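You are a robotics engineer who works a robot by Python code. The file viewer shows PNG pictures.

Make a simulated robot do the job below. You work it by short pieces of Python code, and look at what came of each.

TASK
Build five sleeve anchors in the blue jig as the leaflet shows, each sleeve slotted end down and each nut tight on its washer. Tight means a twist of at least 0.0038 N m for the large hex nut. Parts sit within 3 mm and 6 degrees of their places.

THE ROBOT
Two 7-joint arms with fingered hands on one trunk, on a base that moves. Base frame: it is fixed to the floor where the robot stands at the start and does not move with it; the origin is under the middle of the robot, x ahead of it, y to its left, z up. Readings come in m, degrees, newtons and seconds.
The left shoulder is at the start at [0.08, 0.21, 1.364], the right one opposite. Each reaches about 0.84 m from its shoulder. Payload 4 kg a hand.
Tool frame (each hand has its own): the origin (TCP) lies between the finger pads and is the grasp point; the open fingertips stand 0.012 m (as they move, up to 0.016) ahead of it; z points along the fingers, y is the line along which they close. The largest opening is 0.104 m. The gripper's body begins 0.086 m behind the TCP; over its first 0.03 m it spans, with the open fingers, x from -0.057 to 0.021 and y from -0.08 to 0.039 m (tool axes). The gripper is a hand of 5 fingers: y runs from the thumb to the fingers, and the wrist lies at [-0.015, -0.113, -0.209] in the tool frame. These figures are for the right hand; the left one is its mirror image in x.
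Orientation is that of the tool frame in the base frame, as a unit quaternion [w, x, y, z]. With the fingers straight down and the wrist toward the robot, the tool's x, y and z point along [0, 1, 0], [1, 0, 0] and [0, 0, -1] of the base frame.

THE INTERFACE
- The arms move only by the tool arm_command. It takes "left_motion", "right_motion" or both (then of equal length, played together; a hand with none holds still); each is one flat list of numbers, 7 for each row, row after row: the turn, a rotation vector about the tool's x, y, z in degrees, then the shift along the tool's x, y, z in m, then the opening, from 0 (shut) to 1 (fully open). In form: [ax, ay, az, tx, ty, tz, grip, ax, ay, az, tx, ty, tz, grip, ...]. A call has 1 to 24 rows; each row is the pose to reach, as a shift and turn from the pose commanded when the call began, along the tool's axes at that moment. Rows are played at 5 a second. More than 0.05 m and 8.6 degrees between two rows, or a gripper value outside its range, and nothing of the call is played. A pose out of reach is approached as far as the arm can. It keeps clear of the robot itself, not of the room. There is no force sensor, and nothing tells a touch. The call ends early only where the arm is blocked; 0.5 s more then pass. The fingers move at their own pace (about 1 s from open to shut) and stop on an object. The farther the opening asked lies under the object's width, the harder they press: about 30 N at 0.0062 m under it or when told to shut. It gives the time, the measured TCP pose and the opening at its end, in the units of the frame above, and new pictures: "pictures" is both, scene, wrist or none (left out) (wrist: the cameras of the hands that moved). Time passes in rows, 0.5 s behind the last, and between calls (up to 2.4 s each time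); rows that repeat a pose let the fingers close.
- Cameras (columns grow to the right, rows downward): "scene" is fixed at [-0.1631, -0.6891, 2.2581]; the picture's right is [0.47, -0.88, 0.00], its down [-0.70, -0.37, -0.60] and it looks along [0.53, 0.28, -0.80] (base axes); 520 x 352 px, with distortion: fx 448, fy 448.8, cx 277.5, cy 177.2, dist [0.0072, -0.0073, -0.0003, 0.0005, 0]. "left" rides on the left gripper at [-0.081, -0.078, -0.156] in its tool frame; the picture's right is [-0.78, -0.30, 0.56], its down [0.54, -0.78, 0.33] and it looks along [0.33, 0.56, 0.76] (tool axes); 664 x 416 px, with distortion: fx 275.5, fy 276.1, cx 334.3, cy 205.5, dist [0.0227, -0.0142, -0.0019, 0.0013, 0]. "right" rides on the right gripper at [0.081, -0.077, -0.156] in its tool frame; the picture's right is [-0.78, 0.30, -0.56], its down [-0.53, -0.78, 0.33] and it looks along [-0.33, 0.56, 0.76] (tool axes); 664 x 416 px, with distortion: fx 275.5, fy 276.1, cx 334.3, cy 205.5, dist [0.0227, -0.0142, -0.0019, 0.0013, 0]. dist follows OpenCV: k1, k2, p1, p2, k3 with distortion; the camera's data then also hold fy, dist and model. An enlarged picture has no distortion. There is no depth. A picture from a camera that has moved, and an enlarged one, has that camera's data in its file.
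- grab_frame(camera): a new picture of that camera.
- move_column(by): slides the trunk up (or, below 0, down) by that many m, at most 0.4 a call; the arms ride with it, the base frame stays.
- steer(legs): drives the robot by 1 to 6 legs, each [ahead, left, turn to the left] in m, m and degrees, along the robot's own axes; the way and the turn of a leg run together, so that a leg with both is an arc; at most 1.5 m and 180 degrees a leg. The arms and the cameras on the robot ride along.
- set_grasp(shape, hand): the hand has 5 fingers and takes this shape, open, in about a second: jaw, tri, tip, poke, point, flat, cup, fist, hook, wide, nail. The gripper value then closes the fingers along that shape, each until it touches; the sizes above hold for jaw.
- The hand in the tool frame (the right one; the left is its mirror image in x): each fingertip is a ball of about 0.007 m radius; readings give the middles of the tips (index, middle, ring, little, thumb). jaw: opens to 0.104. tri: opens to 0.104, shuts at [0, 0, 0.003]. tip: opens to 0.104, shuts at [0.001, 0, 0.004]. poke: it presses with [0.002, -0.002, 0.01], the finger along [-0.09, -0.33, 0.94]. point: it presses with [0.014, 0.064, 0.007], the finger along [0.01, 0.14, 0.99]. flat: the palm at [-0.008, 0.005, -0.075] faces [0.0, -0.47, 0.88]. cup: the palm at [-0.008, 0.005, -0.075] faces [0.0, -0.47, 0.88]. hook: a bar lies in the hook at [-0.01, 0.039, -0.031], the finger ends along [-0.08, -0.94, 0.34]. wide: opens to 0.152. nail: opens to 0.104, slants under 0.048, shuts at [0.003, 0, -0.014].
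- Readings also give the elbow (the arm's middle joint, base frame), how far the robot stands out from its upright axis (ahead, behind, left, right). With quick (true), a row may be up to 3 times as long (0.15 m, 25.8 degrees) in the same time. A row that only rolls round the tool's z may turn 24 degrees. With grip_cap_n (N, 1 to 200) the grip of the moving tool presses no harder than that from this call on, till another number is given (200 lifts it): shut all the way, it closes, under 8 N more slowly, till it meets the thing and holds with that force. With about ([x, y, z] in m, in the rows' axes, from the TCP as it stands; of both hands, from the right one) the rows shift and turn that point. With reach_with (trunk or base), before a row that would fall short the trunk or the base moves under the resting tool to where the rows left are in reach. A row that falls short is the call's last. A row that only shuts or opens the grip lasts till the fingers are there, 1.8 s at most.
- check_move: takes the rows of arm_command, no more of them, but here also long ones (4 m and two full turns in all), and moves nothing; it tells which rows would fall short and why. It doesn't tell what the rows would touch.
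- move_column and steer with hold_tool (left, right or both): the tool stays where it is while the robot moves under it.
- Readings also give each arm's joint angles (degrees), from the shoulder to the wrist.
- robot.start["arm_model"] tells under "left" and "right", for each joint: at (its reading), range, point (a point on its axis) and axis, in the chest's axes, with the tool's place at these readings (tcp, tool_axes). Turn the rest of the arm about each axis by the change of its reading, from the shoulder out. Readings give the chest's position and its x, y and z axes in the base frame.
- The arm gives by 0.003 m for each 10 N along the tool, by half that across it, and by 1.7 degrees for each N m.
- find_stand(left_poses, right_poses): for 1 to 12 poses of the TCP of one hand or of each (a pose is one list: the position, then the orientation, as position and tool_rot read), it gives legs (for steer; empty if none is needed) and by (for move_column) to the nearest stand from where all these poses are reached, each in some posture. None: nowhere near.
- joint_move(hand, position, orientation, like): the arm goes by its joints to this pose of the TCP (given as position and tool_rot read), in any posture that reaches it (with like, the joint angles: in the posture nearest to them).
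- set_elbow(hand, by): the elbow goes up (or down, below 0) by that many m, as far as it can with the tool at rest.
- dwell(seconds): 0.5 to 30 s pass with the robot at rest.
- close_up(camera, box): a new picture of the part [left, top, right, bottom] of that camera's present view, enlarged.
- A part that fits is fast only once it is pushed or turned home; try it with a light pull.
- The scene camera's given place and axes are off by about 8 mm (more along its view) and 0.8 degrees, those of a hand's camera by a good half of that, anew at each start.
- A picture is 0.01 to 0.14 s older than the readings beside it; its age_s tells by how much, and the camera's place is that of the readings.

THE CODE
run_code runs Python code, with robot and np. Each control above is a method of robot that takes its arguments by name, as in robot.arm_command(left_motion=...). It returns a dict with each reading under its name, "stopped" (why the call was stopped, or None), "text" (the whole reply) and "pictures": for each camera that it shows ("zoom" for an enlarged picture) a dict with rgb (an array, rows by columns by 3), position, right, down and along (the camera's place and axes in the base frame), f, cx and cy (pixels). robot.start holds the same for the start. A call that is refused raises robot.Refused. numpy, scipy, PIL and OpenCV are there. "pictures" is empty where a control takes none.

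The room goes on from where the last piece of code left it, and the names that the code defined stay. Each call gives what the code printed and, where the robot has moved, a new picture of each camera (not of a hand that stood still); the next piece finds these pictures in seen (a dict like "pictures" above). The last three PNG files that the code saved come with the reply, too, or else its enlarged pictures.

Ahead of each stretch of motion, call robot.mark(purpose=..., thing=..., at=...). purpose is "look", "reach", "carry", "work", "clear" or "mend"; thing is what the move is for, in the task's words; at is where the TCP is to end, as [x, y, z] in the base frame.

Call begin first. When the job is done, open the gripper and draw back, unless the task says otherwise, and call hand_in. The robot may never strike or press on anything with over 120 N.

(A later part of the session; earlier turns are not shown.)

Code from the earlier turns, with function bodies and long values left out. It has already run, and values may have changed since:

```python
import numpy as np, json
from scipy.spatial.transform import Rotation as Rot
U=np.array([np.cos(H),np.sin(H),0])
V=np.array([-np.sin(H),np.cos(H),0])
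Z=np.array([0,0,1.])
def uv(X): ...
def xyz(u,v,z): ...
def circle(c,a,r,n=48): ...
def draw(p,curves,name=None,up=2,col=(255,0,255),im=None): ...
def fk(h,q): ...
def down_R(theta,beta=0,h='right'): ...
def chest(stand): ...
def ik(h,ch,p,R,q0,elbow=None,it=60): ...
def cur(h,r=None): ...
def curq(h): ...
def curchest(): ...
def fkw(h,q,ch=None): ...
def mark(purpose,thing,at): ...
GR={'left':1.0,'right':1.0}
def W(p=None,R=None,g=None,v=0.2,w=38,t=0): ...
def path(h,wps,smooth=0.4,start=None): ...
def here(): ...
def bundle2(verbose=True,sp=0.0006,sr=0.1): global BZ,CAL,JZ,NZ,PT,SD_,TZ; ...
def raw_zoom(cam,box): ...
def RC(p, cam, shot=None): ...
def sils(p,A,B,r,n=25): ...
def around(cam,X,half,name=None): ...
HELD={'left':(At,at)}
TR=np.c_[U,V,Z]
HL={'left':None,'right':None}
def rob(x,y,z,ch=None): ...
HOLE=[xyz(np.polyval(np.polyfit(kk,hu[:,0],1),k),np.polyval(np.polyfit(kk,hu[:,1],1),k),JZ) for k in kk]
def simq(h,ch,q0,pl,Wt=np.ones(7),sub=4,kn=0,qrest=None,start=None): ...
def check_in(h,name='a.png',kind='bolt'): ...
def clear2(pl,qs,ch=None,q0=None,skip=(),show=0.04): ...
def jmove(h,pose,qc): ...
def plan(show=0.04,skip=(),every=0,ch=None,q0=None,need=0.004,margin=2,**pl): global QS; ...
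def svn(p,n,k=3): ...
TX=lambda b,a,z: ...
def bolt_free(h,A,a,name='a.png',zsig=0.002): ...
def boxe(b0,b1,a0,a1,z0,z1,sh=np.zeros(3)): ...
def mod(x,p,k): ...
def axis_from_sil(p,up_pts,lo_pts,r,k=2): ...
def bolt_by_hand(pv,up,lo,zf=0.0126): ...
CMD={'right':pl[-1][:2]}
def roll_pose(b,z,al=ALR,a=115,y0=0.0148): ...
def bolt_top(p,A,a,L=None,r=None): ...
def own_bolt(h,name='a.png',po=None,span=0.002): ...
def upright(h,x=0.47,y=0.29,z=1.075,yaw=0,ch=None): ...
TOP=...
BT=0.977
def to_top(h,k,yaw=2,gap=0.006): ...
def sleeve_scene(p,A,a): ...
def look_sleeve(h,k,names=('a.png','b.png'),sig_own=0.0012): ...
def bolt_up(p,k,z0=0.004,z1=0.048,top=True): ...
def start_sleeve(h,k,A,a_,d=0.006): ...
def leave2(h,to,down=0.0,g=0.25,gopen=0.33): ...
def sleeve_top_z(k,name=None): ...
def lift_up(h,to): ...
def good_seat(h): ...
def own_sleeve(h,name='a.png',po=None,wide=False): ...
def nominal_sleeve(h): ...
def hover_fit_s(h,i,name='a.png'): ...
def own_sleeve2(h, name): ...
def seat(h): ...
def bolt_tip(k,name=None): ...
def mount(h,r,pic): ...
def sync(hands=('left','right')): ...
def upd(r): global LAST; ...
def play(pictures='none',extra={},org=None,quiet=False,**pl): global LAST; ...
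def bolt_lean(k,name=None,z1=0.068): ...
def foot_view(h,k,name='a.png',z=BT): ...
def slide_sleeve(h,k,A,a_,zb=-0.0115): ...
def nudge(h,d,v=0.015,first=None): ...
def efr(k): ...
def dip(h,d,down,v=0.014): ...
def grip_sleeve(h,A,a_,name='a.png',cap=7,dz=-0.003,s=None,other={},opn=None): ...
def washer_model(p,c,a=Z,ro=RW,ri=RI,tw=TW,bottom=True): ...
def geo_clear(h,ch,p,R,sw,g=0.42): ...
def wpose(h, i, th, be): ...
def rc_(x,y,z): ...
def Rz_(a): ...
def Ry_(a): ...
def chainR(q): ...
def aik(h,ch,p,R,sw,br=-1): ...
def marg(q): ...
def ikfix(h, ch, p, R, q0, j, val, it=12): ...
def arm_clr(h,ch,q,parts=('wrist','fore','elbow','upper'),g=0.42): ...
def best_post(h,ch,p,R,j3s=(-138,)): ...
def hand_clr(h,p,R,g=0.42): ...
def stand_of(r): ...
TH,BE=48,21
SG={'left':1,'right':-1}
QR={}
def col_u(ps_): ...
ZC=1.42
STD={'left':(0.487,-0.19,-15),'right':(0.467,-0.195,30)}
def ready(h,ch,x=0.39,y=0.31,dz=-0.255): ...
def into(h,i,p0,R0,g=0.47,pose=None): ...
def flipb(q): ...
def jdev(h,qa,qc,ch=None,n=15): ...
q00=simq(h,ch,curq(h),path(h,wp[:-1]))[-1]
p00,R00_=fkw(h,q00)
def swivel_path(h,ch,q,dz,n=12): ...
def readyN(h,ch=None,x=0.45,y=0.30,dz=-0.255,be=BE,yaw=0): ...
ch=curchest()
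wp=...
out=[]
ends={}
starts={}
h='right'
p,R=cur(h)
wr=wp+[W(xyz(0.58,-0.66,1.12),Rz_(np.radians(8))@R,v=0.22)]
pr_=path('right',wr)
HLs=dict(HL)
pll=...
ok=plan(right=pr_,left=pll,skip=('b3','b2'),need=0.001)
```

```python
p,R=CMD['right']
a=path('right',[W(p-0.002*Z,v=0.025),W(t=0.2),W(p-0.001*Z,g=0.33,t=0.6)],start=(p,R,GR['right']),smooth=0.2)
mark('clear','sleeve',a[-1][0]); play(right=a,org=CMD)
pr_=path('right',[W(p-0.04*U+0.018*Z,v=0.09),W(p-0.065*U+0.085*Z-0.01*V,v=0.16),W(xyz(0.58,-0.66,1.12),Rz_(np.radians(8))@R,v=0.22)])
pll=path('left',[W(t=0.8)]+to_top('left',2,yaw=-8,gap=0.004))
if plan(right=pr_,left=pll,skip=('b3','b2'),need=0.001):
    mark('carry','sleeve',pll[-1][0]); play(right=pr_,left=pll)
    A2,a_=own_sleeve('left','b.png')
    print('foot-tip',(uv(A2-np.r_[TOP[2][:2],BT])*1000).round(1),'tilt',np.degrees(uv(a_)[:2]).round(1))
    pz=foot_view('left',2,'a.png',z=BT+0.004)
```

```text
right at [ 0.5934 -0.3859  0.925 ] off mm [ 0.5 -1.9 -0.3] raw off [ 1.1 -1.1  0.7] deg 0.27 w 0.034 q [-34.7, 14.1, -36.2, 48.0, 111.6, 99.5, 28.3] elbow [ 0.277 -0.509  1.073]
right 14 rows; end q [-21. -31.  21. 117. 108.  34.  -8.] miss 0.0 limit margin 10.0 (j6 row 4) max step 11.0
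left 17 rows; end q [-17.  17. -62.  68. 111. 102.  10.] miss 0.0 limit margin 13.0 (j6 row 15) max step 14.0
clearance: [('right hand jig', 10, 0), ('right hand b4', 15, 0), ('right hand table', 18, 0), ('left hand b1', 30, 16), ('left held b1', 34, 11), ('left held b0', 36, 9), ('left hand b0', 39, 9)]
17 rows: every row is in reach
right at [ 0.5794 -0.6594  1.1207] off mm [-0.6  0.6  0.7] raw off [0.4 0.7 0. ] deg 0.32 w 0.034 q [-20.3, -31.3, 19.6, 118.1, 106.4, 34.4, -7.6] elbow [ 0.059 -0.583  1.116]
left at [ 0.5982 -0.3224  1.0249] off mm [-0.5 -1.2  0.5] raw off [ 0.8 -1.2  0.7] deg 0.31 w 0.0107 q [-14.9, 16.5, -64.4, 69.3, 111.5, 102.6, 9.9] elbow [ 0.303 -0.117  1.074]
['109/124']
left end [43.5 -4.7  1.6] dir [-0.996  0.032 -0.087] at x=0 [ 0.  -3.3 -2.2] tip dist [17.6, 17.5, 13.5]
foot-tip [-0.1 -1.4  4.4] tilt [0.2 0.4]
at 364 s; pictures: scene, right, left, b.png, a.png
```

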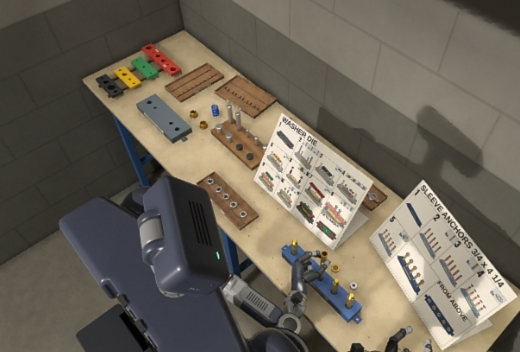

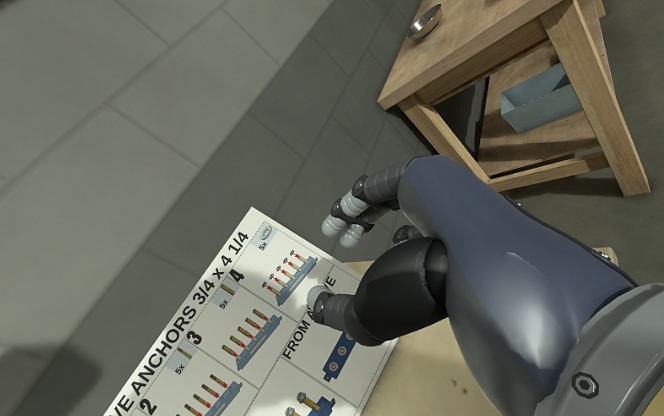

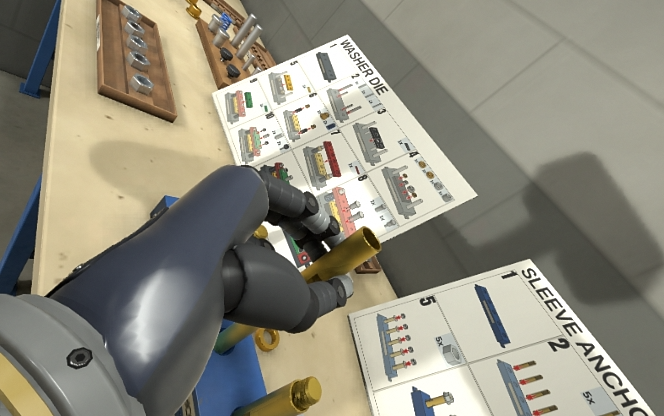

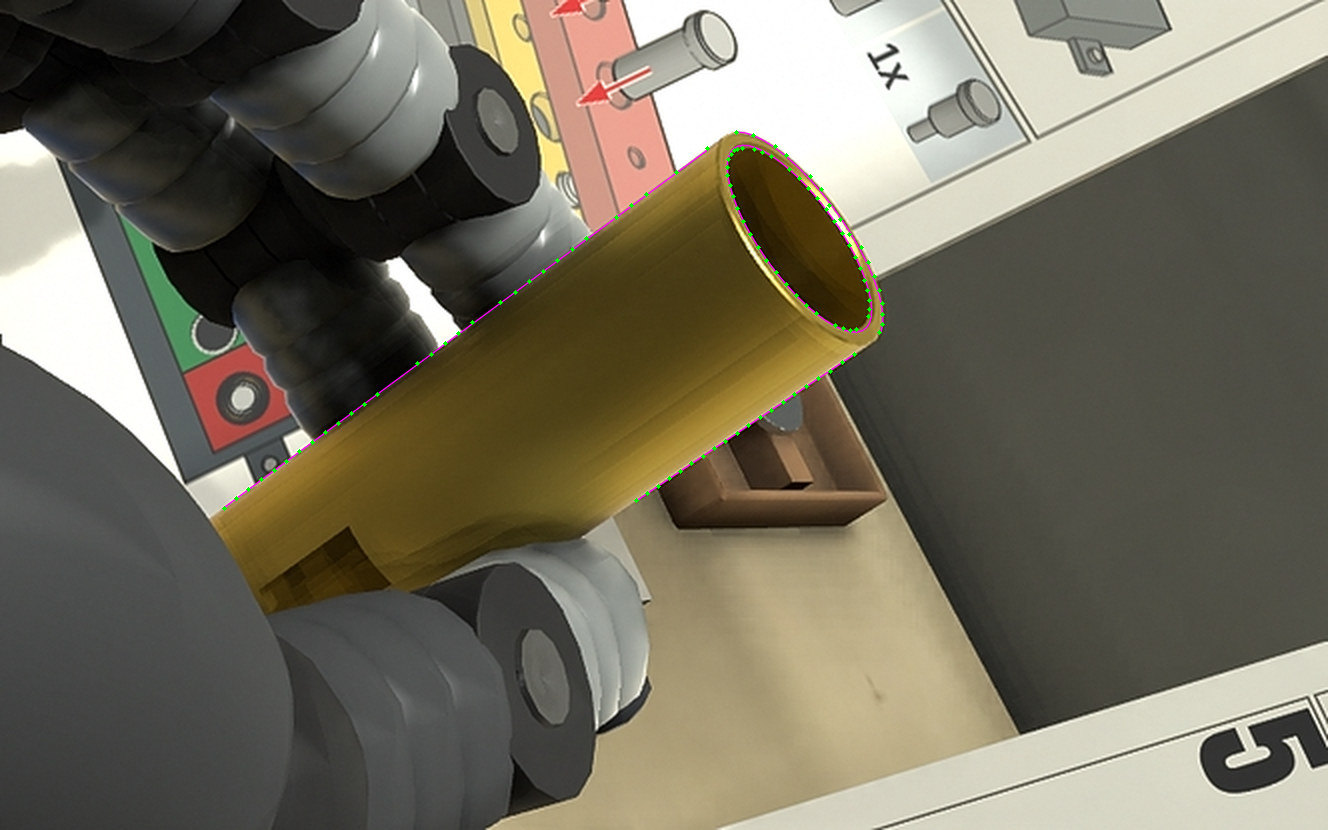

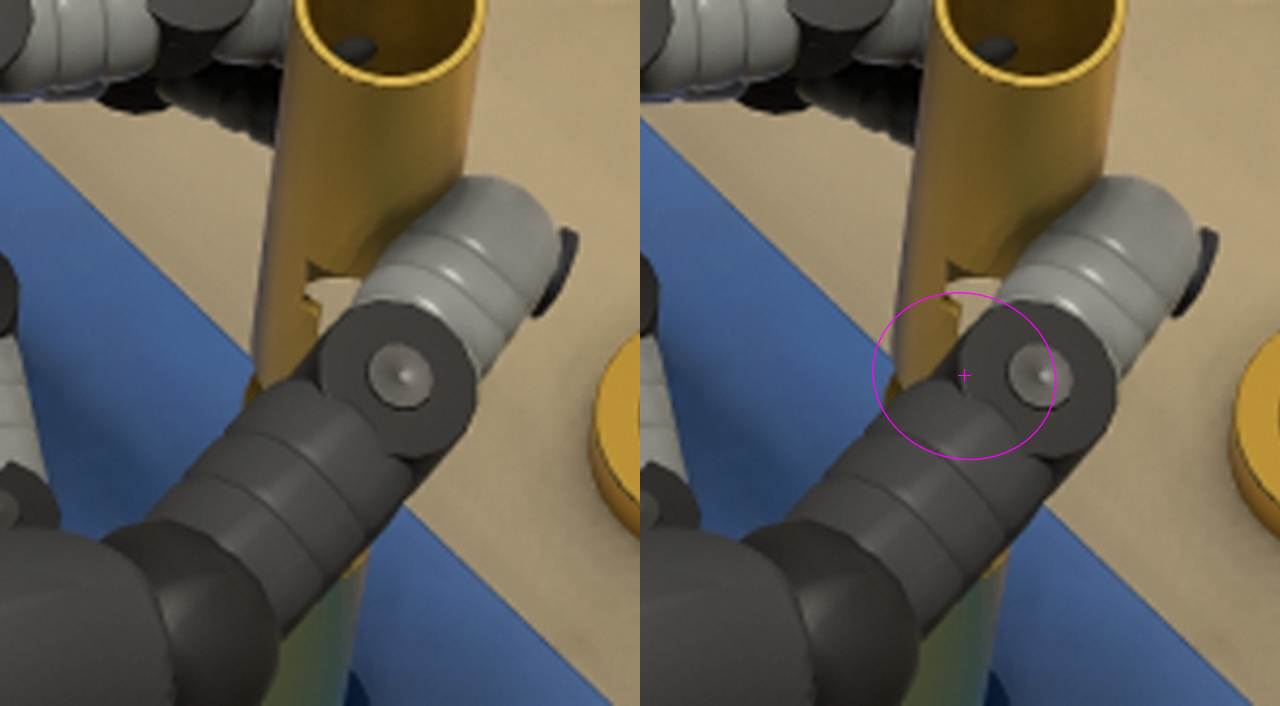

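```python
H0=HELD['left']
A3,a3=look_sleeve('left',2,names=('a.png',None))
ef,er=efr(2); d=A3-np.r_[TOP[2][:2],BT]; print('er',d@er*1000,'ef',d@ef*1000,'z',d[2]*1000)
HELD['left']=H0
pz2=RC(around('scene',[HOLE[2],HOLE[2]+0.09*Z],0.014),'scene'); draw(pz2,[circle(np.r_[TOP[2][:2],BT],Z,0.0079),circle(HOLE[2],Z,0.011)]+sils(pz2,np.r_[HOLE[2][:2],JZ],Z,0.0079,0.08) if False else [circle(np.r_[TOP[2][:2],BT],Z,0.0079),circle(HOLE[2],Z,0.011)],'b.png')
```

```text
left end [43.2 -4.8  1.8] dir [-0.995  0.032 -0.095] at x=0 [ 0.  -3.5 -2.4] tip dist [17.8, 17.7, 13.4]
['83/160', '102/124'] reading error [-0.1  0.   4.6] bottom - bolt top [-0.08 -1.63  9.2 ] tilt [-0.3   0.45] sd [0.93 0.28 1.8  0.15 0.33]
er 1.2651859955659739 ef -1.0250467217693753 z 9.199706195109346
at 364 s; pictures: a.png, b.png
```

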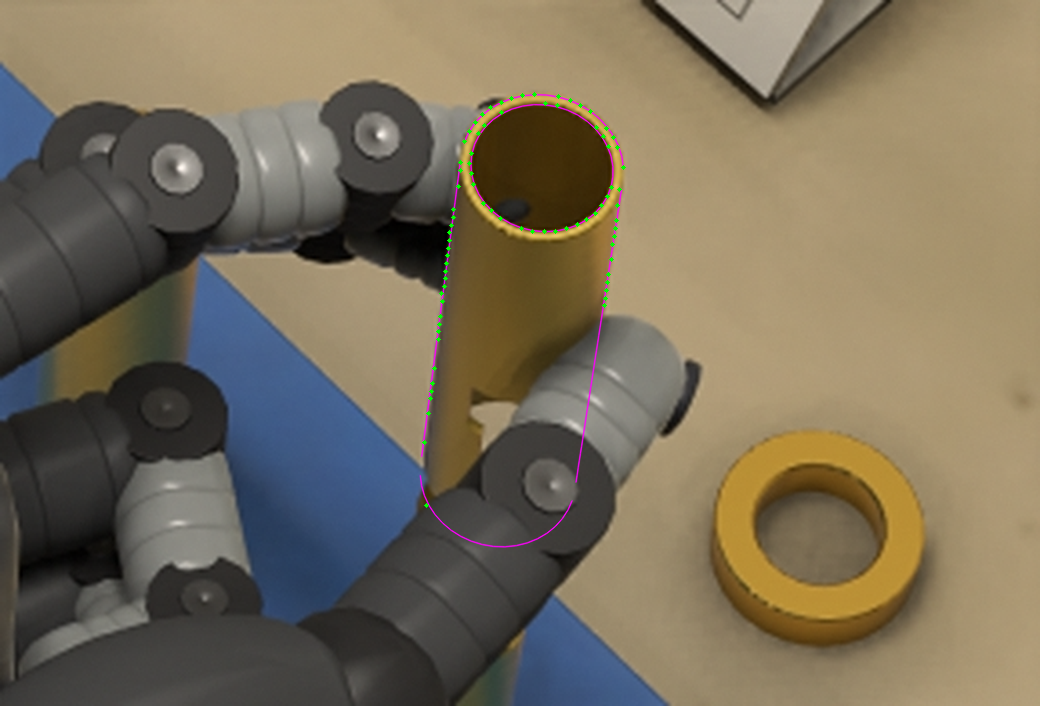

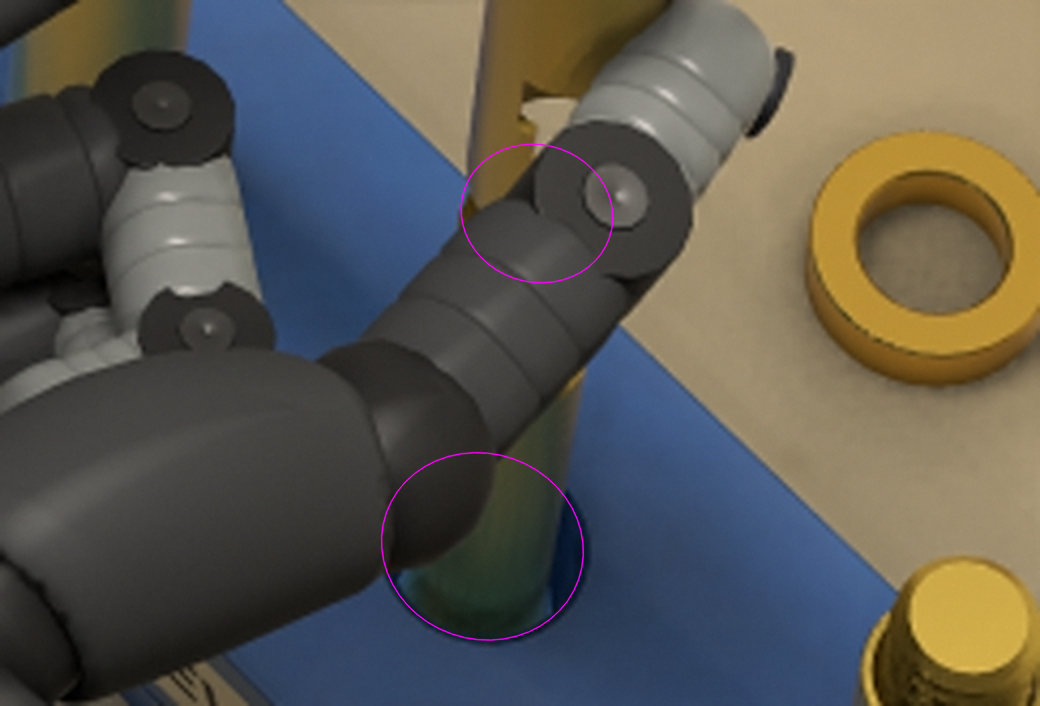

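```python
d=-0.0016*ef-0.0018*er
mark('carry','sleeve',CMD['left'][0]+d-0.009*Z)
dip('left',d,0.009)
A2,a_=own_sleeve('left','b.png')
print('foot-tip',(uv(A2-np.r_[TOP[2][:2],BT])*1000).round(1),'tilt',np.degrees(uv(a_)[:2]).round(1))
pz=foot_view('left',2,'a.png',z=BT-0.005)
```

```text
left at [ 0.5955 -0.3215  1.0179] off mm [-0.9 -0.8  2.5] raw off [-0.4 -0.7  0.4] deg 0.33 w 0.0107 q [-16.3, 16.6, -63.9, 67.4, 112.2, 103.2, 11.7] elbow [ 0.303 -0.117  1.075]
['106/124']
left end [43.1 -3.7  4.2] dir [-0.991  0.018 -0.131] at x=0 [ 0.  -2.9 -1.5] tip dist [17.3, 16.7, 13.6]
foot-tip [-0.1  0.1 -2.5] tilt [-2.5 -0.1]
at 366 s; pictures: scene, left, b.png, a.png
```

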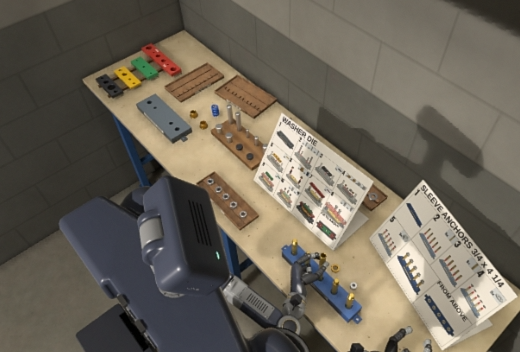

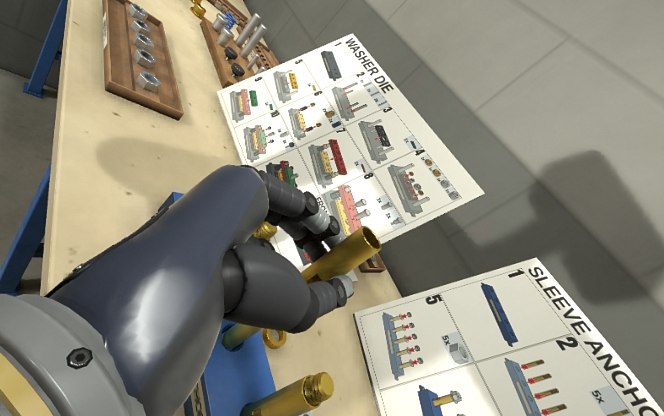

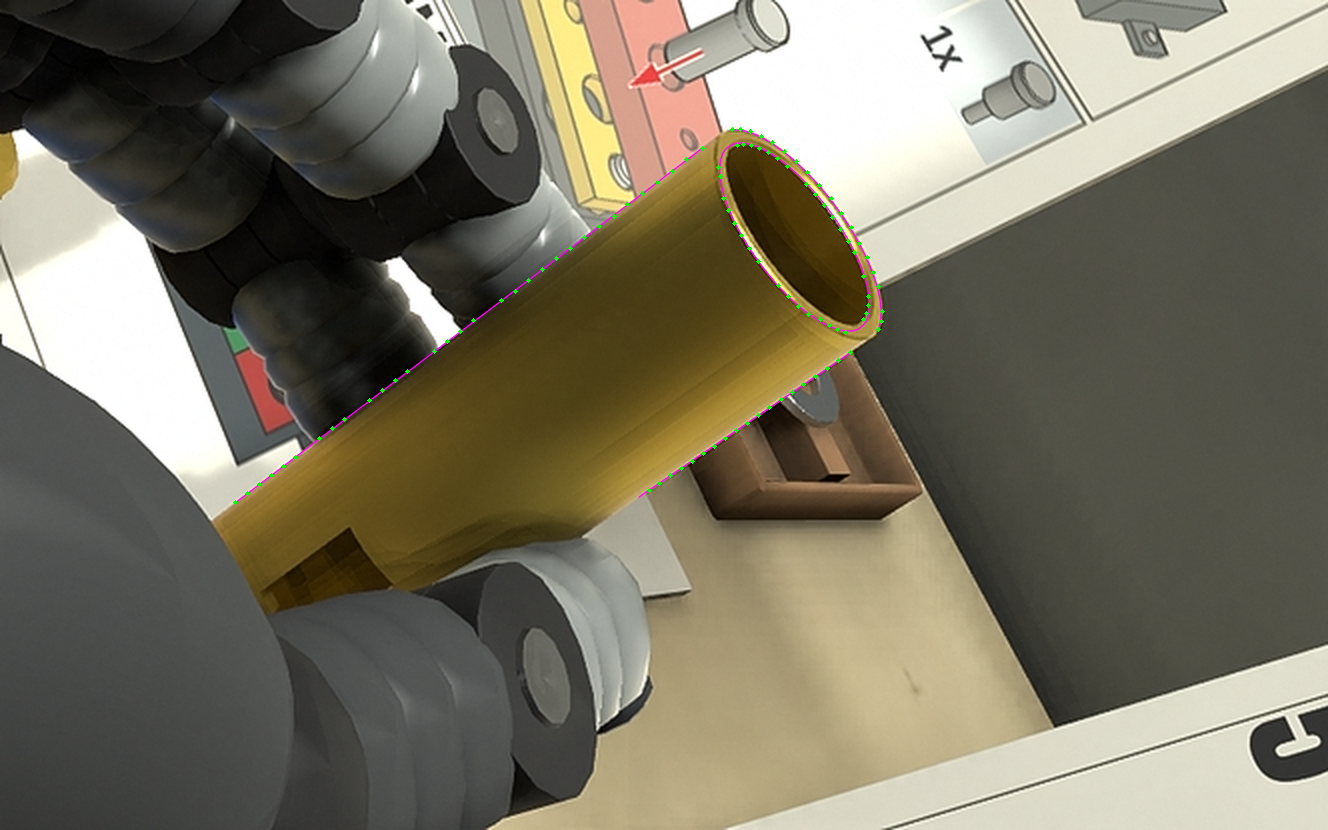

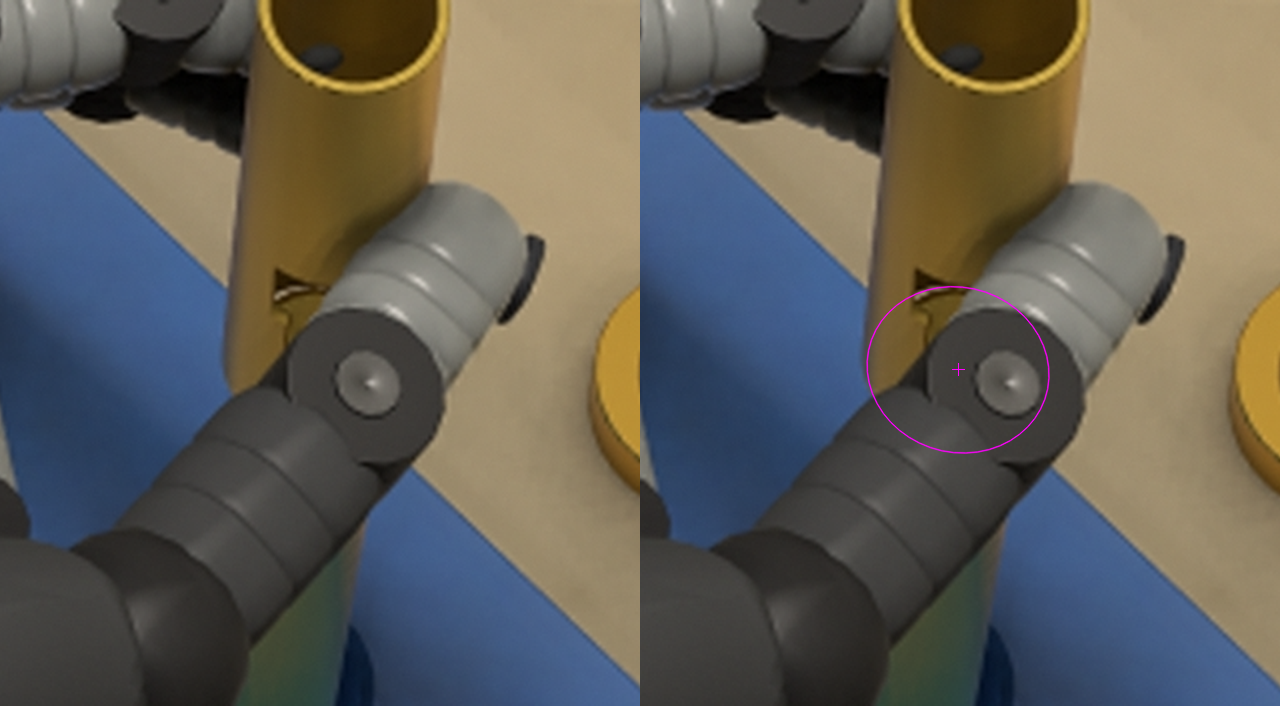

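```python
HELD['left']=H0
p,R=CMD['left']
drop=0.083
pl=path('left',[W(p-0.010*Z,v=0.015),W(p-(drop-0.02)*Z,v=0.05),W(p-drop*Z,v=0.025)],start=(p,R,GR['left']))
HL['left']=None
print(uv(p),uv(pl[-1][0]), 'foot z end', pl[-1][0][2]+(R@H0[0])[2]-JZ)
if plan(left=pl,skip=('b2',),need=0.001):
    mark('carry','sleeve',pl[-1][0]); play(left=pl,org=CMD); check_in('left',kind='sleeve')
```

```text
[ 0.5964 -0.3207  1.0154] [ 0.5964 -0.3207  0.9324] foot z end -0.006585846692243158
left 15 rows; end q [-30.  21. -60.  44. 123. 101.  31.] miss 0.0 limit margin 12.0 (j6 row 0) max step 3.0
clearance: [('left hand jig', 5, 14), ('left hand b1', 12, 8), ('left hand table', 22, 14), ('left hand b3', 27, 14)]
15 rows: every row is in reach
left at [ 0.5958 -0.3218  0.933 ] off mm [-0.6 -1.2  0.5] raw off [ 0.  -0.   0.5] deg 0.25 w 0.0106 q [-31.1, 20.8, -58.0, 44.2, 121.8, 100.8, 29.9] elbow [ 0.314 -0.151  1.081]
at 369 s; pictures: scene, left, a.png
```

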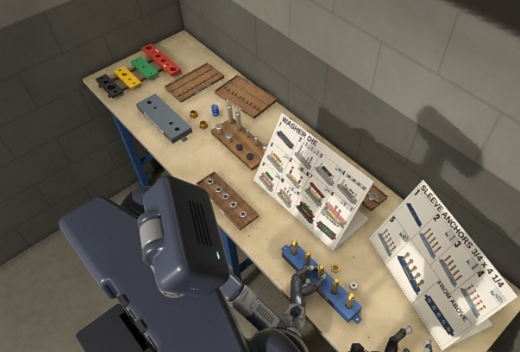

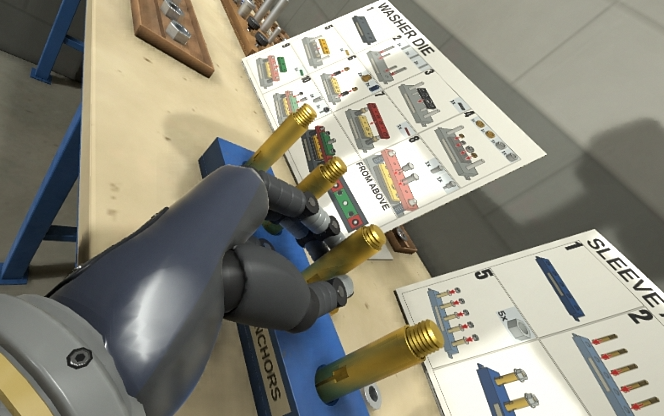

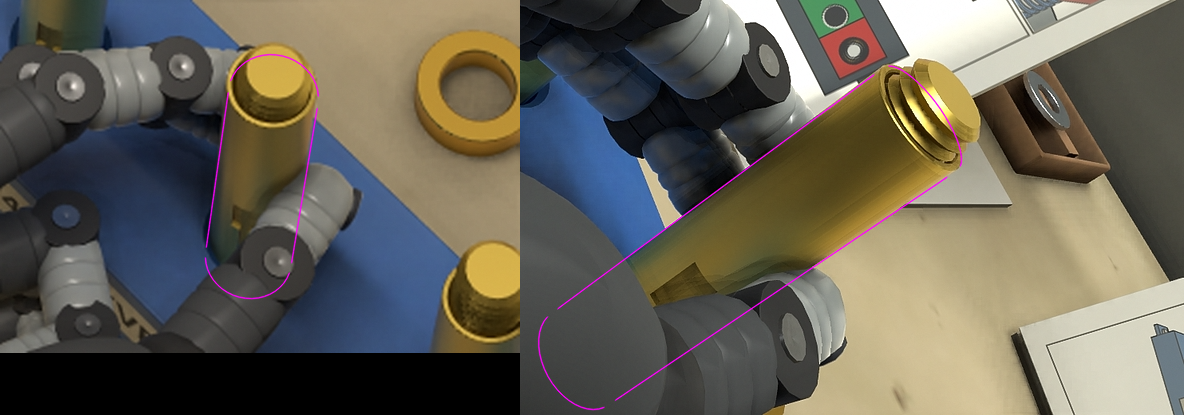

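```python
ln_raw=raw_zoom('left',[120,0,230,80]); lw4_raw=raw_zoom('left',[370,210,440,270]); lh3_raw=raw_zoom('left',[380,300,460,375])
p,R=CMD['left']
a=path('left',[W(p-0.003*Z,v=0.02),W(t=0.2),W(p-0.002*Z,g=0.33,t=0.6),W(t=0.1),W(p-0.04*U+0.018*Z,v=0.09),W(p-0.065*U+0.085*Z+0.01*V,v=0.16),W(xyz(0.58,0.016,1.12),R,v=0.22)],start=(p,R,GR['left']))
if plan(left=a,skip=('b2',),need=0.001):
    mark('clear','sleeve',a[-1][0]); play(left=a,org=CMD)
    pj=RC(around('scene',[HOLE[0]+0.09*Z,HOLE[4]+0.09*Z,HOLE[0],HOLE[4]],0.02),'scene'); svn(pj,'a.png',2)
    for k in range(5): 
        TOP[k],n=bolt_tip(k)
        try: print(sleeve_top_z(k))
        except Exception as e: print(e)
svn(RC(lh3_raw,'left'),'b.png',2)
```

```text
left 20 rows; end q [ -2. -29.  12. 116. 100.  20.  -7.] miss 0.0 limit margin 9.0 (j6 row 9) max step 13.0
clearance: [('left hand jig', 3, 2), ('left hand b1', 7, 5), ('left hand table', 19, 2), ('left hand b3', 20, 5)]
20 rows: every row is in reach
left at [0.5792 0.0164 1.1239] off mm [-0.8  0.4  3.9] raw off [-1.2 -1.2  1.6] deg 0.3 w 0.0332 q [0.3, -29.3, 10.9, 116.7, 98.0, 19.1, -5.9] elbow [ 0.057 -0.119  1.108]
0 [ 0.6 -0.4 81.5] ['32/48']
0 top offset [ 0.5 -0.4 81.5] bolt shows mm 13.9 44
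None
1 [ 0.8  0.2 81.5] ['28/48']
1 top offset [ 0.8  0.2 81.5] bolt shows mm 14.4 44
None
2 [-0.1  0.1 81.5] ['28/48']
2 top offset [-0.1  0.1 81.5] bolt shows mm 13.3 45
None
3 [ 0.7  0.5 81.5] ['36/48']
3 top offset [ 0.7  0.5 81.5] bolt shows mm 14.8 50
None
4 [ 0.3  0.1 81.5] ['28/48']
4 top offset [ 0.3  0.2 81.5] bolt shows mm 14.2 47
None
at 374 s; pictures: scene, left, a.png, b.png
```

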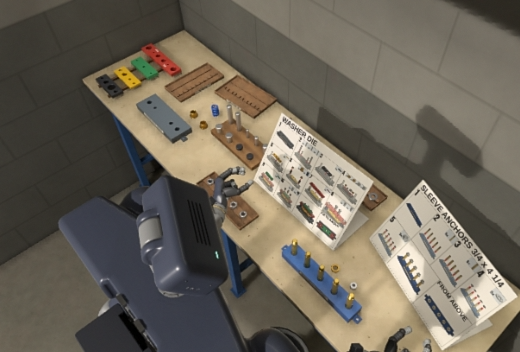

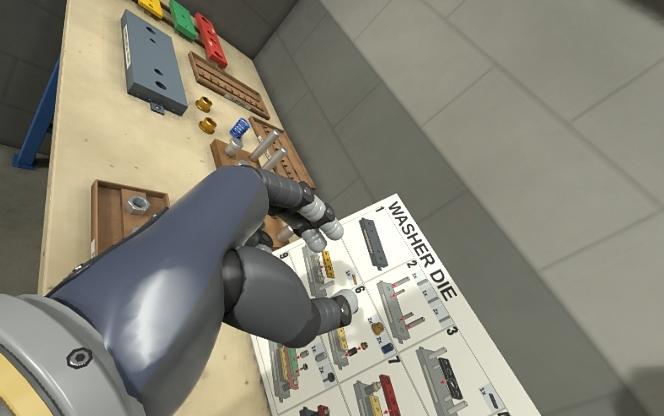

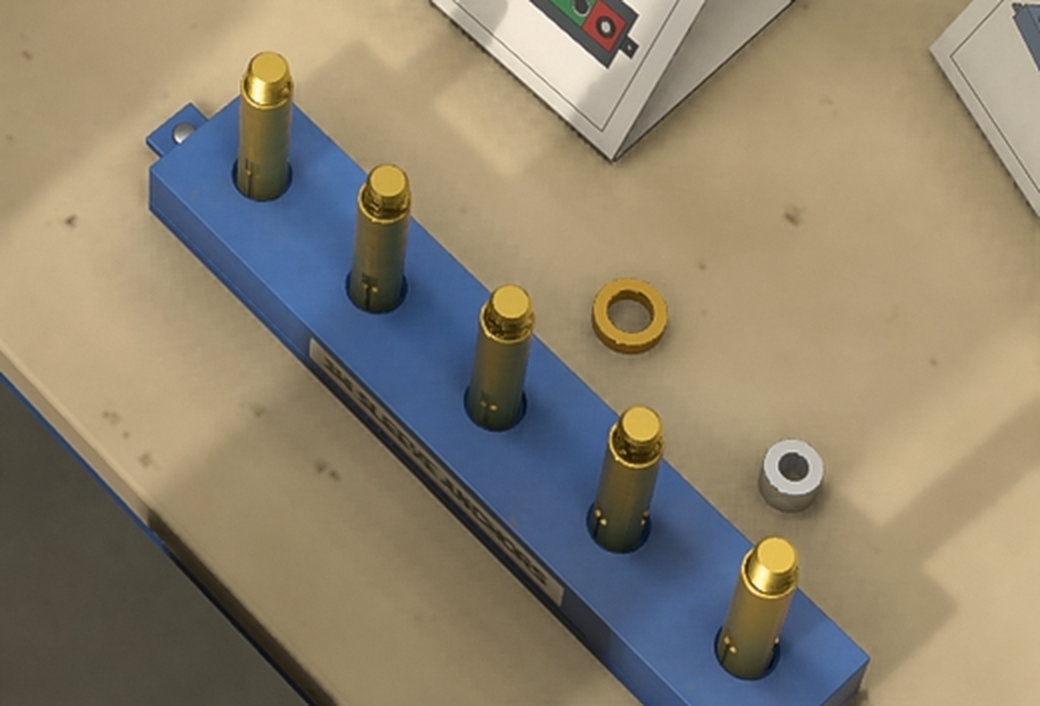

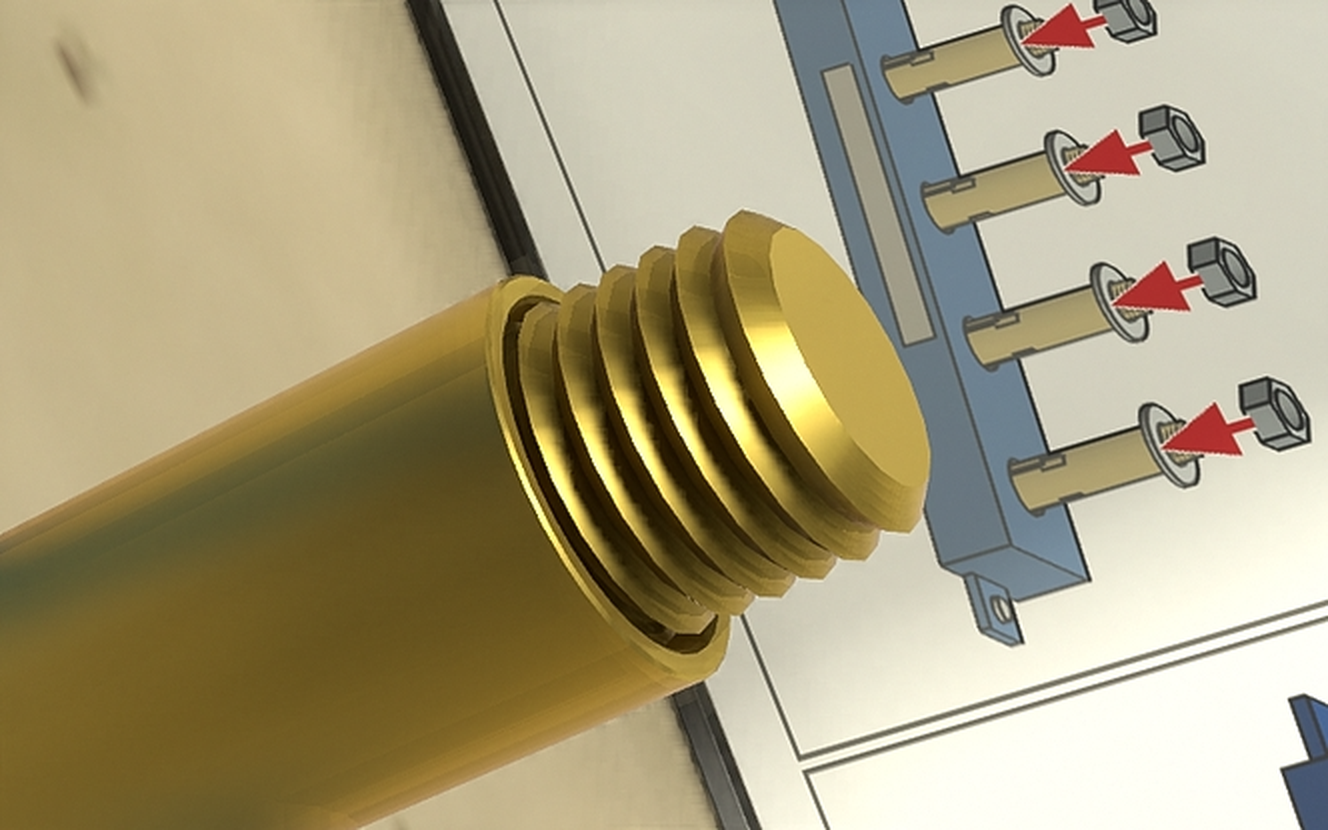

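```python
ln2_raw=raw_zoom('left',[80,170,200,260]); sn_raw=around('scene',[xyz(0.568,0.25,0.88),xyz(0.568,0.03,0.88)],0.03)
chN=(curchest()[0]+(ZC-curchest()[0][2])*Z,curchest()[1])
pose=ready('right',chN)
mark('reach','washer',pose[0])
r=upd(robot.move_column(by=float(ZC-curchest()[0][2]))); print(here(),uv(cur('right')[0]),uv(cur('left')[0]),r['time_s'])
try:
    r=jmove('right',pose,0.5*(QR['right',4]+QR['right',3])); print(r['text'])
except robot.Refused as e: print('refused',e)
```

```text
(array([ 0.1429, -0.3227,  1.4202]), np.float64(-0.09968487484930305), [0.026, -0.3505, -19.5]) [ 0.579  -0.658   1.1748] [0.5798 0.0159 1.1774] 375.6
refused it found no way there; nothing moved
at 376 s; pictures: scene, right, left, 860_zoom.png, 861_zoom.png
```

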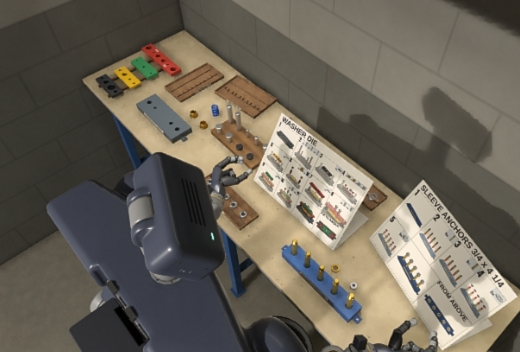

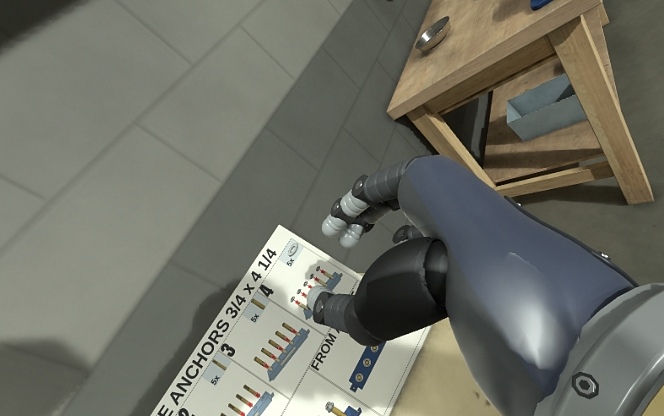

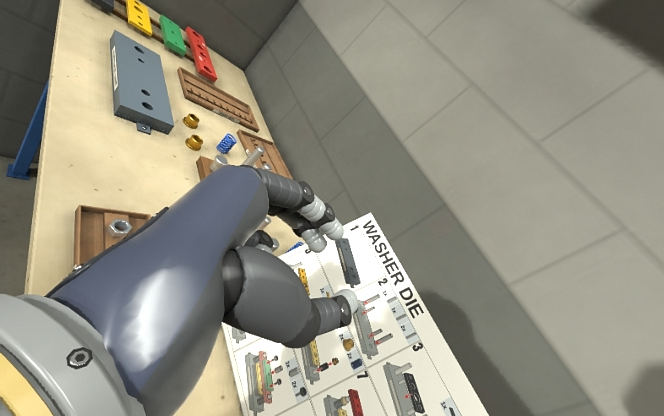

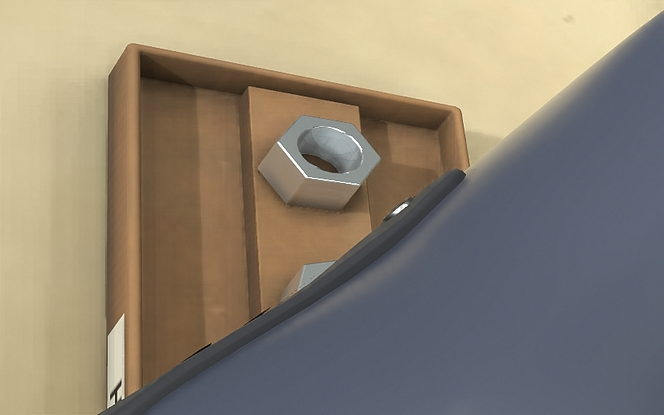

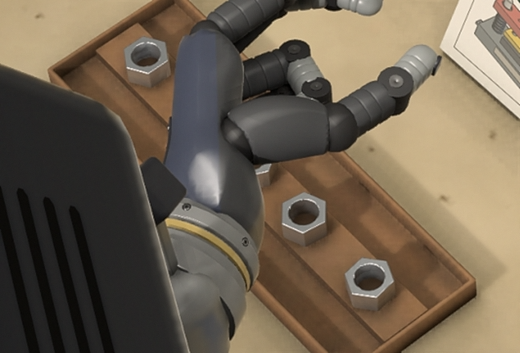

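```python
ch=curchest()
def two_step(h):
    q1=curq(h); out=[]
    for x_,y_ in ((0.45,0.30),(0.5,0.26),(0.5,0.33),(0.45,0.38),(0.54,0.3)):
      for al in (0,15,30):
        for yaw in (-20,0,20):
          p2,R2=readyN(h,x=x_,y=y_,yaw=yaw); R2=R2@Rot.from_rotvec([-np.radians(al),0,0]).as_matrix()
          for sw in (5,15,30,45):
            q,E,d=aik(h,ch,p2,R2,sw)
            if q[1]<0: continue
            q,e,_=ik(h,ch,p2,R2,q,E,it=30)
            if e>1e-4 or marg(q)<4: continue
            dv,sink,L_,P=jdev(h,q1,q,n=9); out.append((dv,sink,L_,(x_,y_,al,yaw,sw),q,(p2,R2)))
    out.sort(key=lambda t:t[0]); return out
OUT={}
for h in ('right','left'):
    OUT[h]=two_step(h); print(h,np.degrees(curq(h)).round(0))
    for al in (0,15,30):
        for o in [o for o in OUT[h] if o[3][2]==al][:4]: print('  ',np.round(o[:3],3),o[3],np.degrees(o[4]).round(0))
```

```text
right [-22. -32.  20. 118. 106.  35.  -7.]
   [0.18  0.001 0.483] (0.5, 0.26, 0, -20, 5) [ 16.  24. -12. 112.   4. -94. -29.]
   [0.188 0.003 0.472] (0.54, 0.3, 0, -20, 5) [ 20.  30. -10. 102.   8. -90. -34.]
   [0.19  0.    0.443] (0.45, 0.38, 0, -20, 5) [ 43.  23. -13. 114.  21. -96. -47.]
   [0.195 0.016 0.529] (0.5, 0.26, 0, 0, 5) [  8.  26. -11. 109. -15. -97.  -9.]
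   [0.15  0.    0.402] (0.5, 0.26, 15, -20, 5) [ 33.  13. -22. 118.  17. -76. -36.]
   [0.155 0.    0.354] (0.45, 0.38, 15, -20, 5) [ 59.  15. -19. 116.  39. -84. -56.]
   [0.155 0.    0.39 ] (0.54, 0.3, 15, -20, 5) [ 31.  21. -14. 108.  22. -75. -41.]
   [0.167 0.    0.373] (0.5, 0.33, 15, -20, 5) [ 42.  17. -17. 113.  28. -78. -47.]
   [0.114 0.    0.299] (0.54, 0.3, 30, -20, 5) [ 46.  12. -22. 108.  42. -60. -56.]
   [0.12  0.    0.279] (0.45, 0.38, 30, -20, 5) [ 80.   9. -31. 112.  60. -75. -72.]
   [0.126 0.    0.286] (0.5, 0.33, 30, -20, 5) [ 63.   9. -30. 111.  49. -65. -63.]
   [0.147 0.    0.364] (0.54, 0.3, 30, 0, 5) [ 45.   8. -35. 113.   5. -51. -22.]
left [ -1. -30.  11. 117.  98.  20.  -6.]
   [0.14  0.007 0.408] (0.5, 0.26, 0, -20, 5) [ 16.  24. -12. 112.   3. -94. -29.]
   [0.147 0.009 0.397] (0.54, 0.3, 0, -20, 5) [ 20.  30. -10. 102.   7. -90. -33.]
   [0.153 0.021 0.448] (0.5, 0.26, 0, 0, 5) [  7.  26. -11. 109. -15. -97.  -9.]
   [0.161 0.    0.376] (0.45, 0.38, 0, -20, 5) [ 43.  23. -13. 114.  20. -96. -46.]
   [0.116 0.    0.342] (0.5, 0.26, 15, -20, 5) [ 33.  13. -22. 118.  16. -76. -36.]
   [0.121 0.    0.328] (0.54, 0.3, 15, -20, 5) [ 31.  21. -14. 108.  21. -75. -41.]
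   [0.132 0.    0.301] (0.45, 0.38, 15, -20, 5) [ 59.  15. -19. 116.  38. -84. -56.]
   [0.135 0.    0.315] (0.5, 0.33, 15, -20, 5) [ 42.  17. -17. 113.  28. -78. -47.]
   [0.089 0.    0.254] (0.54, 0.3, 30, -20, 5) [ 46.  12. -22. 108.  41. -60. -56.]
   [0.103 0.    0.244] (0.5, 0.33, 30, -20, 5) [ 64.   9. -31. 112.  49. -65. -63.]
   [0.106 0.    0.24 ] (0.45, 0.38, 30, -20, 5) [ 80.   9. -32. 112.  59. -75. -72.]
   [0.116 0.    0.309] (0.54, 0.3, 30, 0, 5) [ 45.   8. -35. 113.   4. -51. -22.]
at 376 s; pictures: none, as the robot has not moved
```

```python
def readyN(h,ch=None,x=0.43,y=0.29,dz=-0.255,be=BE,yaw=0):
    ch=ch or curchest(); R=ch[1]@TR.T@down_R(SG[h]*yaw,be,h); return rob(x,SG[h]*y,ch[0][2]+dz,ch),R
def into(h,i,p0,R0,g=0.47,pose=None):
    p,R=pose or wpose(h,i,SG[h]*TH,BE)
    return [W(p+0.17*Z+0.1*((p0-p)@V)*V,R,g,v=0.22,w=40),W(p+0.1*Z,v=0.18),W(p+0.03*Z,v=0.1),W(p,v=0.04)]
QD={}
for h,iis in (('right',(4,3)),('left',(0,1,2))):
    pose=readyN(h,yaw=-10); q,E,d=aik(h,ch,*pose,6); q,e,_=ik(h,ch,*pose,q,E); QD[h]=(pose,q); print(h,np.degrees(q).round(0),np.round(jdev(h,curq(h),q)[:3],3))
    Q=swivel_path(h,ch,q,0.42); print(np.degrees(Q[::15]).round(0),np.degrees(Q[-1]).round(0),fk(h,Q[-1])[2][3].round(3)); 
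    chw=chest((*STD[h],ZC))
    for i in iis:
        p0,R0=fkw(h,Q[-1],chw); pl=path(h,into(h,i,p0,R0),start=(p0,R0,0.47)); Q2=simq(h,chw,Q[-1],pl)
        print('  ',i,uv(p0).round(3),np.degrees(Q2[-1]).round(0),'margin',min(marg(x) for x in Q2).round(0),min(arm_clr(h,chw,x,('hand','wrist','fore','elbow')) for x in Q2))
```

```text
right [ 31.  15. -23. 125.  -0. -98. -24.] [0.215 0.    0.508]
[[  31.   15.  -23.  125.   -0.  -98.  -24.]
 [  47.   18.  -41.  125.    3.  -98.  -18.]
 [  61.   25.  -59.  125.    9.  -97.  -10.]
 [  71.   36.  -74.  125.   17.  -94.    3.]
 [  75.   51.  -85.  125.   25.  -89.   17.]
 [  75.   68.  -94.  125.   32.  -81.   31.]
 [  73.   84. -102.  125.   38.  -71.   45.]
 [  69.  100. -111.  125.   40.  -61.   59.]] [  62.  113. -120.  125.   41.  -51.   73.] [ 0.189 -0.458  0.128]
   4 [ 0.985 -0.231  1.165] [  22.   61. -123.   53.   60.  -85.  123.] margin 12.0 (np.float64(0.024793037077143643), 'wrist', 'card1')
   3 [ 0.985 -0.231  1.165] [   9.   60. -118.   39.   65.  -85.  119.] margin 12.0 (np.float64(0.022662469668511674), 'hand', 'wall')
left [ 30.  15. -23. 125.  -0. -98. -23.] [0.179 0.003 0.437]
[[  30.   15.  -23.  125.   -0.  -98.  -23.]
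 [  47.   18.  -41.  125.    3.  -98.  -18.]
 [  61.   25.  -59.  125.    9.  -97.   -9.]
 [  71.   36.  -74.  125.   16.  -94.    3.]
 [  75.   51.  -85.  125.   25.  -89.   17.]
 [  75.   68.  -94.  125.   32.  -81.   32.]
 [  73.   84. -102.  125.   37.  -72.   46.]
 [  68.  100. -111.  125.   40.  -61.   60.]] [  62.  113. -120.  125.   41.  -52.   73.] [0.19  0.458 0.128]
   0 [ 0.978 -0.021  1.165] [  26.   62. -128.   61.   51.  -80.  119.] margin 12.0 (np.float64(0.025490990210153046), 'hand', 'wall')
   1 [ 0.978 -0.021  1.165] [  16.   61. -124.   55.   55.  -82.  119.] margin 12.0 (np.float64(0.024261438281662738), 'hand', 'wall')
   2 [ 0.978 -0.021  1.165] [   5.   60. -120.   47.   59.  -84.  118.] margin 12.0 (np.float64(0.02033229769586095), 'fore', 'card1')
at 376 s; pictures: none, as the robot has not moved
```

```python
h='right'; done=False
for x_,y_,yaw in ((0.43,0.29,-10),(0.44,0.30,-20),(0.45,0.33,-25)):
    pose=readyN(h,x=x_,y=y_,yaw=yaw); q,E,d=aik(h,ch,*pose,4); q,e,_=ik(h,ch,*pose,q,E); print(np.degrees(q).round(0),np.round(jdev(h,curq(h),q)[:3],3))
    QJ=[curq(h)+(q-curq(h))*t for t in np.linspace(0,1,12)]
    if clear2({h:[(*fkw(h,x),0.33) for x in QJ]},{h:QJ},show=0.1)<0.04: continue
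    try:
        mark('reach','washer',pose[0]); r=jmove(h,pose,q); done=True; break
    except robot.Refused as e: print('refused',e)
if done:
    print(r['right_elbow'])
    r=upd(robot.set_elbow(hand=h,by=float(ZC+0.135-r['right_elbow'][2]))); print(r['text'])
```

```text
[ 24.  15. -16. 125.  -1. -98. -25.] [0.209 0.001 0.497]
clearance: []
right [ 0.5721 -0.6125  1.165 ] [21.1, 13.9, -12.2, 126.0, -2.0, -98.0, -26.1] 379.1
[0.0689, -0.6135, 1.1248]
Traceback (most recent call last):
  File "code201", line 11, in <module>
    r=upd(robot.set_elbow(hand=h,by=float(ZC+0.135-r['right_elbow'][2]))); print(r['text'])
          ~~~~~~~~~~~~~~~^^^^^^^^^^^^^^^^^^^^^^^^^^^^^^^^^^^^^^^^^^^^^^^
Refused: 0.4301999999999999 is not a number from -0.4 to 0.4
at 379 s; pictures: scene, right
```

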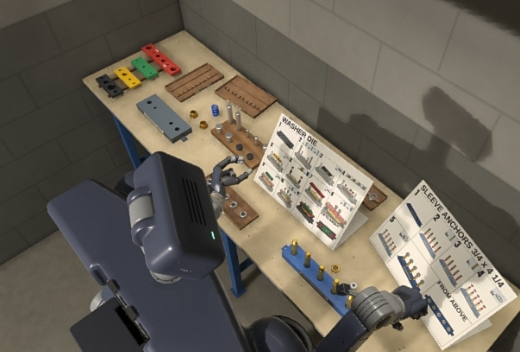

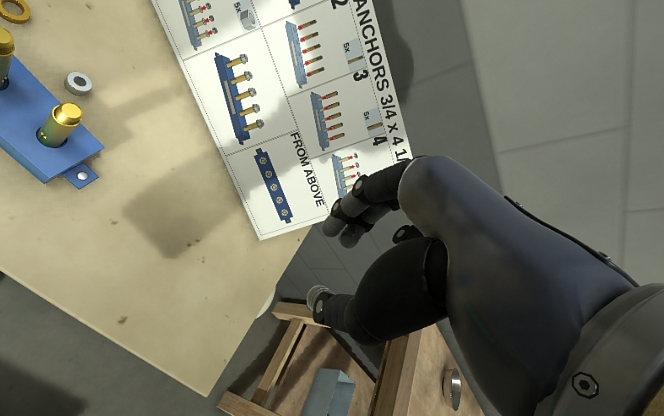

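```python
r=upd(robot.set_elbow(hand='right',by=0.4)); print(r['time_s'],r['right_joint angles'],uv(r['right_elbow']),uv(cur('right')[0])); print(r['text'][:200])
```

```text
382.3 [72.3, 88.8, -104.4, 126.0, 38.1, -68.7, 50.0] [ 0.2935 -0.8247  1.4199] [ 0.5726 -0.6125  1.1651]
time_s: 382.3
left_position: [0.5524, -0.1809, 1.176]
left_tool_rot: [0.659, 0.185, 0.713, -0.153]
left_grip_width: 0.0332
left_shape: tri
left_fingertips: [[-0.0089, 0.0251, 0.0044], [0.0083, 0.0238,
at 382 s; pictures: scene
```

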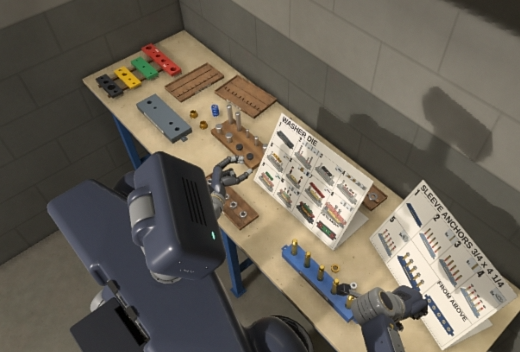

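```python
print(r['text'][-600:])
r=upd(robot.set_elbow(hand='right',by=0.125)); print(r['time_s'],r['right_joint angles'],uv(r['right_elbow']),uv(cur('right')[0])); print(r['text'][-500:])
```

```text
pe: tri
right_fingertips: [[0.0076, 0.0238, 0.0034], [-0.0081, 0.0252, 0.0046], [-0.0247, -0.0066, -0.0545], [-0.0362, -0.0088, -0.0614], [0.0003, -0.0254, 0.0033]]
right_joint angles: [72.3, 88.8, -104.4, 126.0, 38.1, -68.7, 50.0]
right_elbow: [-0.0002, -0.8754, 1.4199]
right hand out of reach, approached as far as the arm can: row 1
trunk travel left (down, up): [-0.796, 0.044]
robot x, y, heading: [0.026, -0.3505, -19.5]
stands out: [0.493, 0.27, 0.403, 0.568]
chest position: [0.0276, -0.3522, 1.4218]
chest axes: [[0.9415, -0.3371, -0.0013], [0.3371, 0.9415, 0.0004], [0.0011, -0.0008, 1.0]]
383.4 [68.3, 101.5, -111.4, 126.0, 40.1, -60.2, 61.3] [ 0.3107 -0.8101  1.4886] [ 0.5724 -0.6127  1.1652]
-0.0545], [-0.0362, -0.0088, -0.0614], [0.0003, -0.0254, 0.0033]]
right_joint angles: [68.3, 101.5, -111.4, 126.0, 40.1, -60.2, 61.3]
right_elbow: [0.0209, -0.8674, 1.4886]
right hand out of reach, approached as far as the arm can: row 1
trunk travel left (down, up): [-0.796, 0.044]
robot x, y, heading: [0.026, -0.3505, -19.5]
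stands out: [0.492, 0.27, 0.402, 0.564]
chest position: [0.0276, -0.3523, 1.4215]
chest axes: [[0.9415, -0.3371, -0.0012], [0.3371, 0.9415, 0.0007], [0.0009, -0.001, 1.0]]
at 383 s; pictures: scene
```

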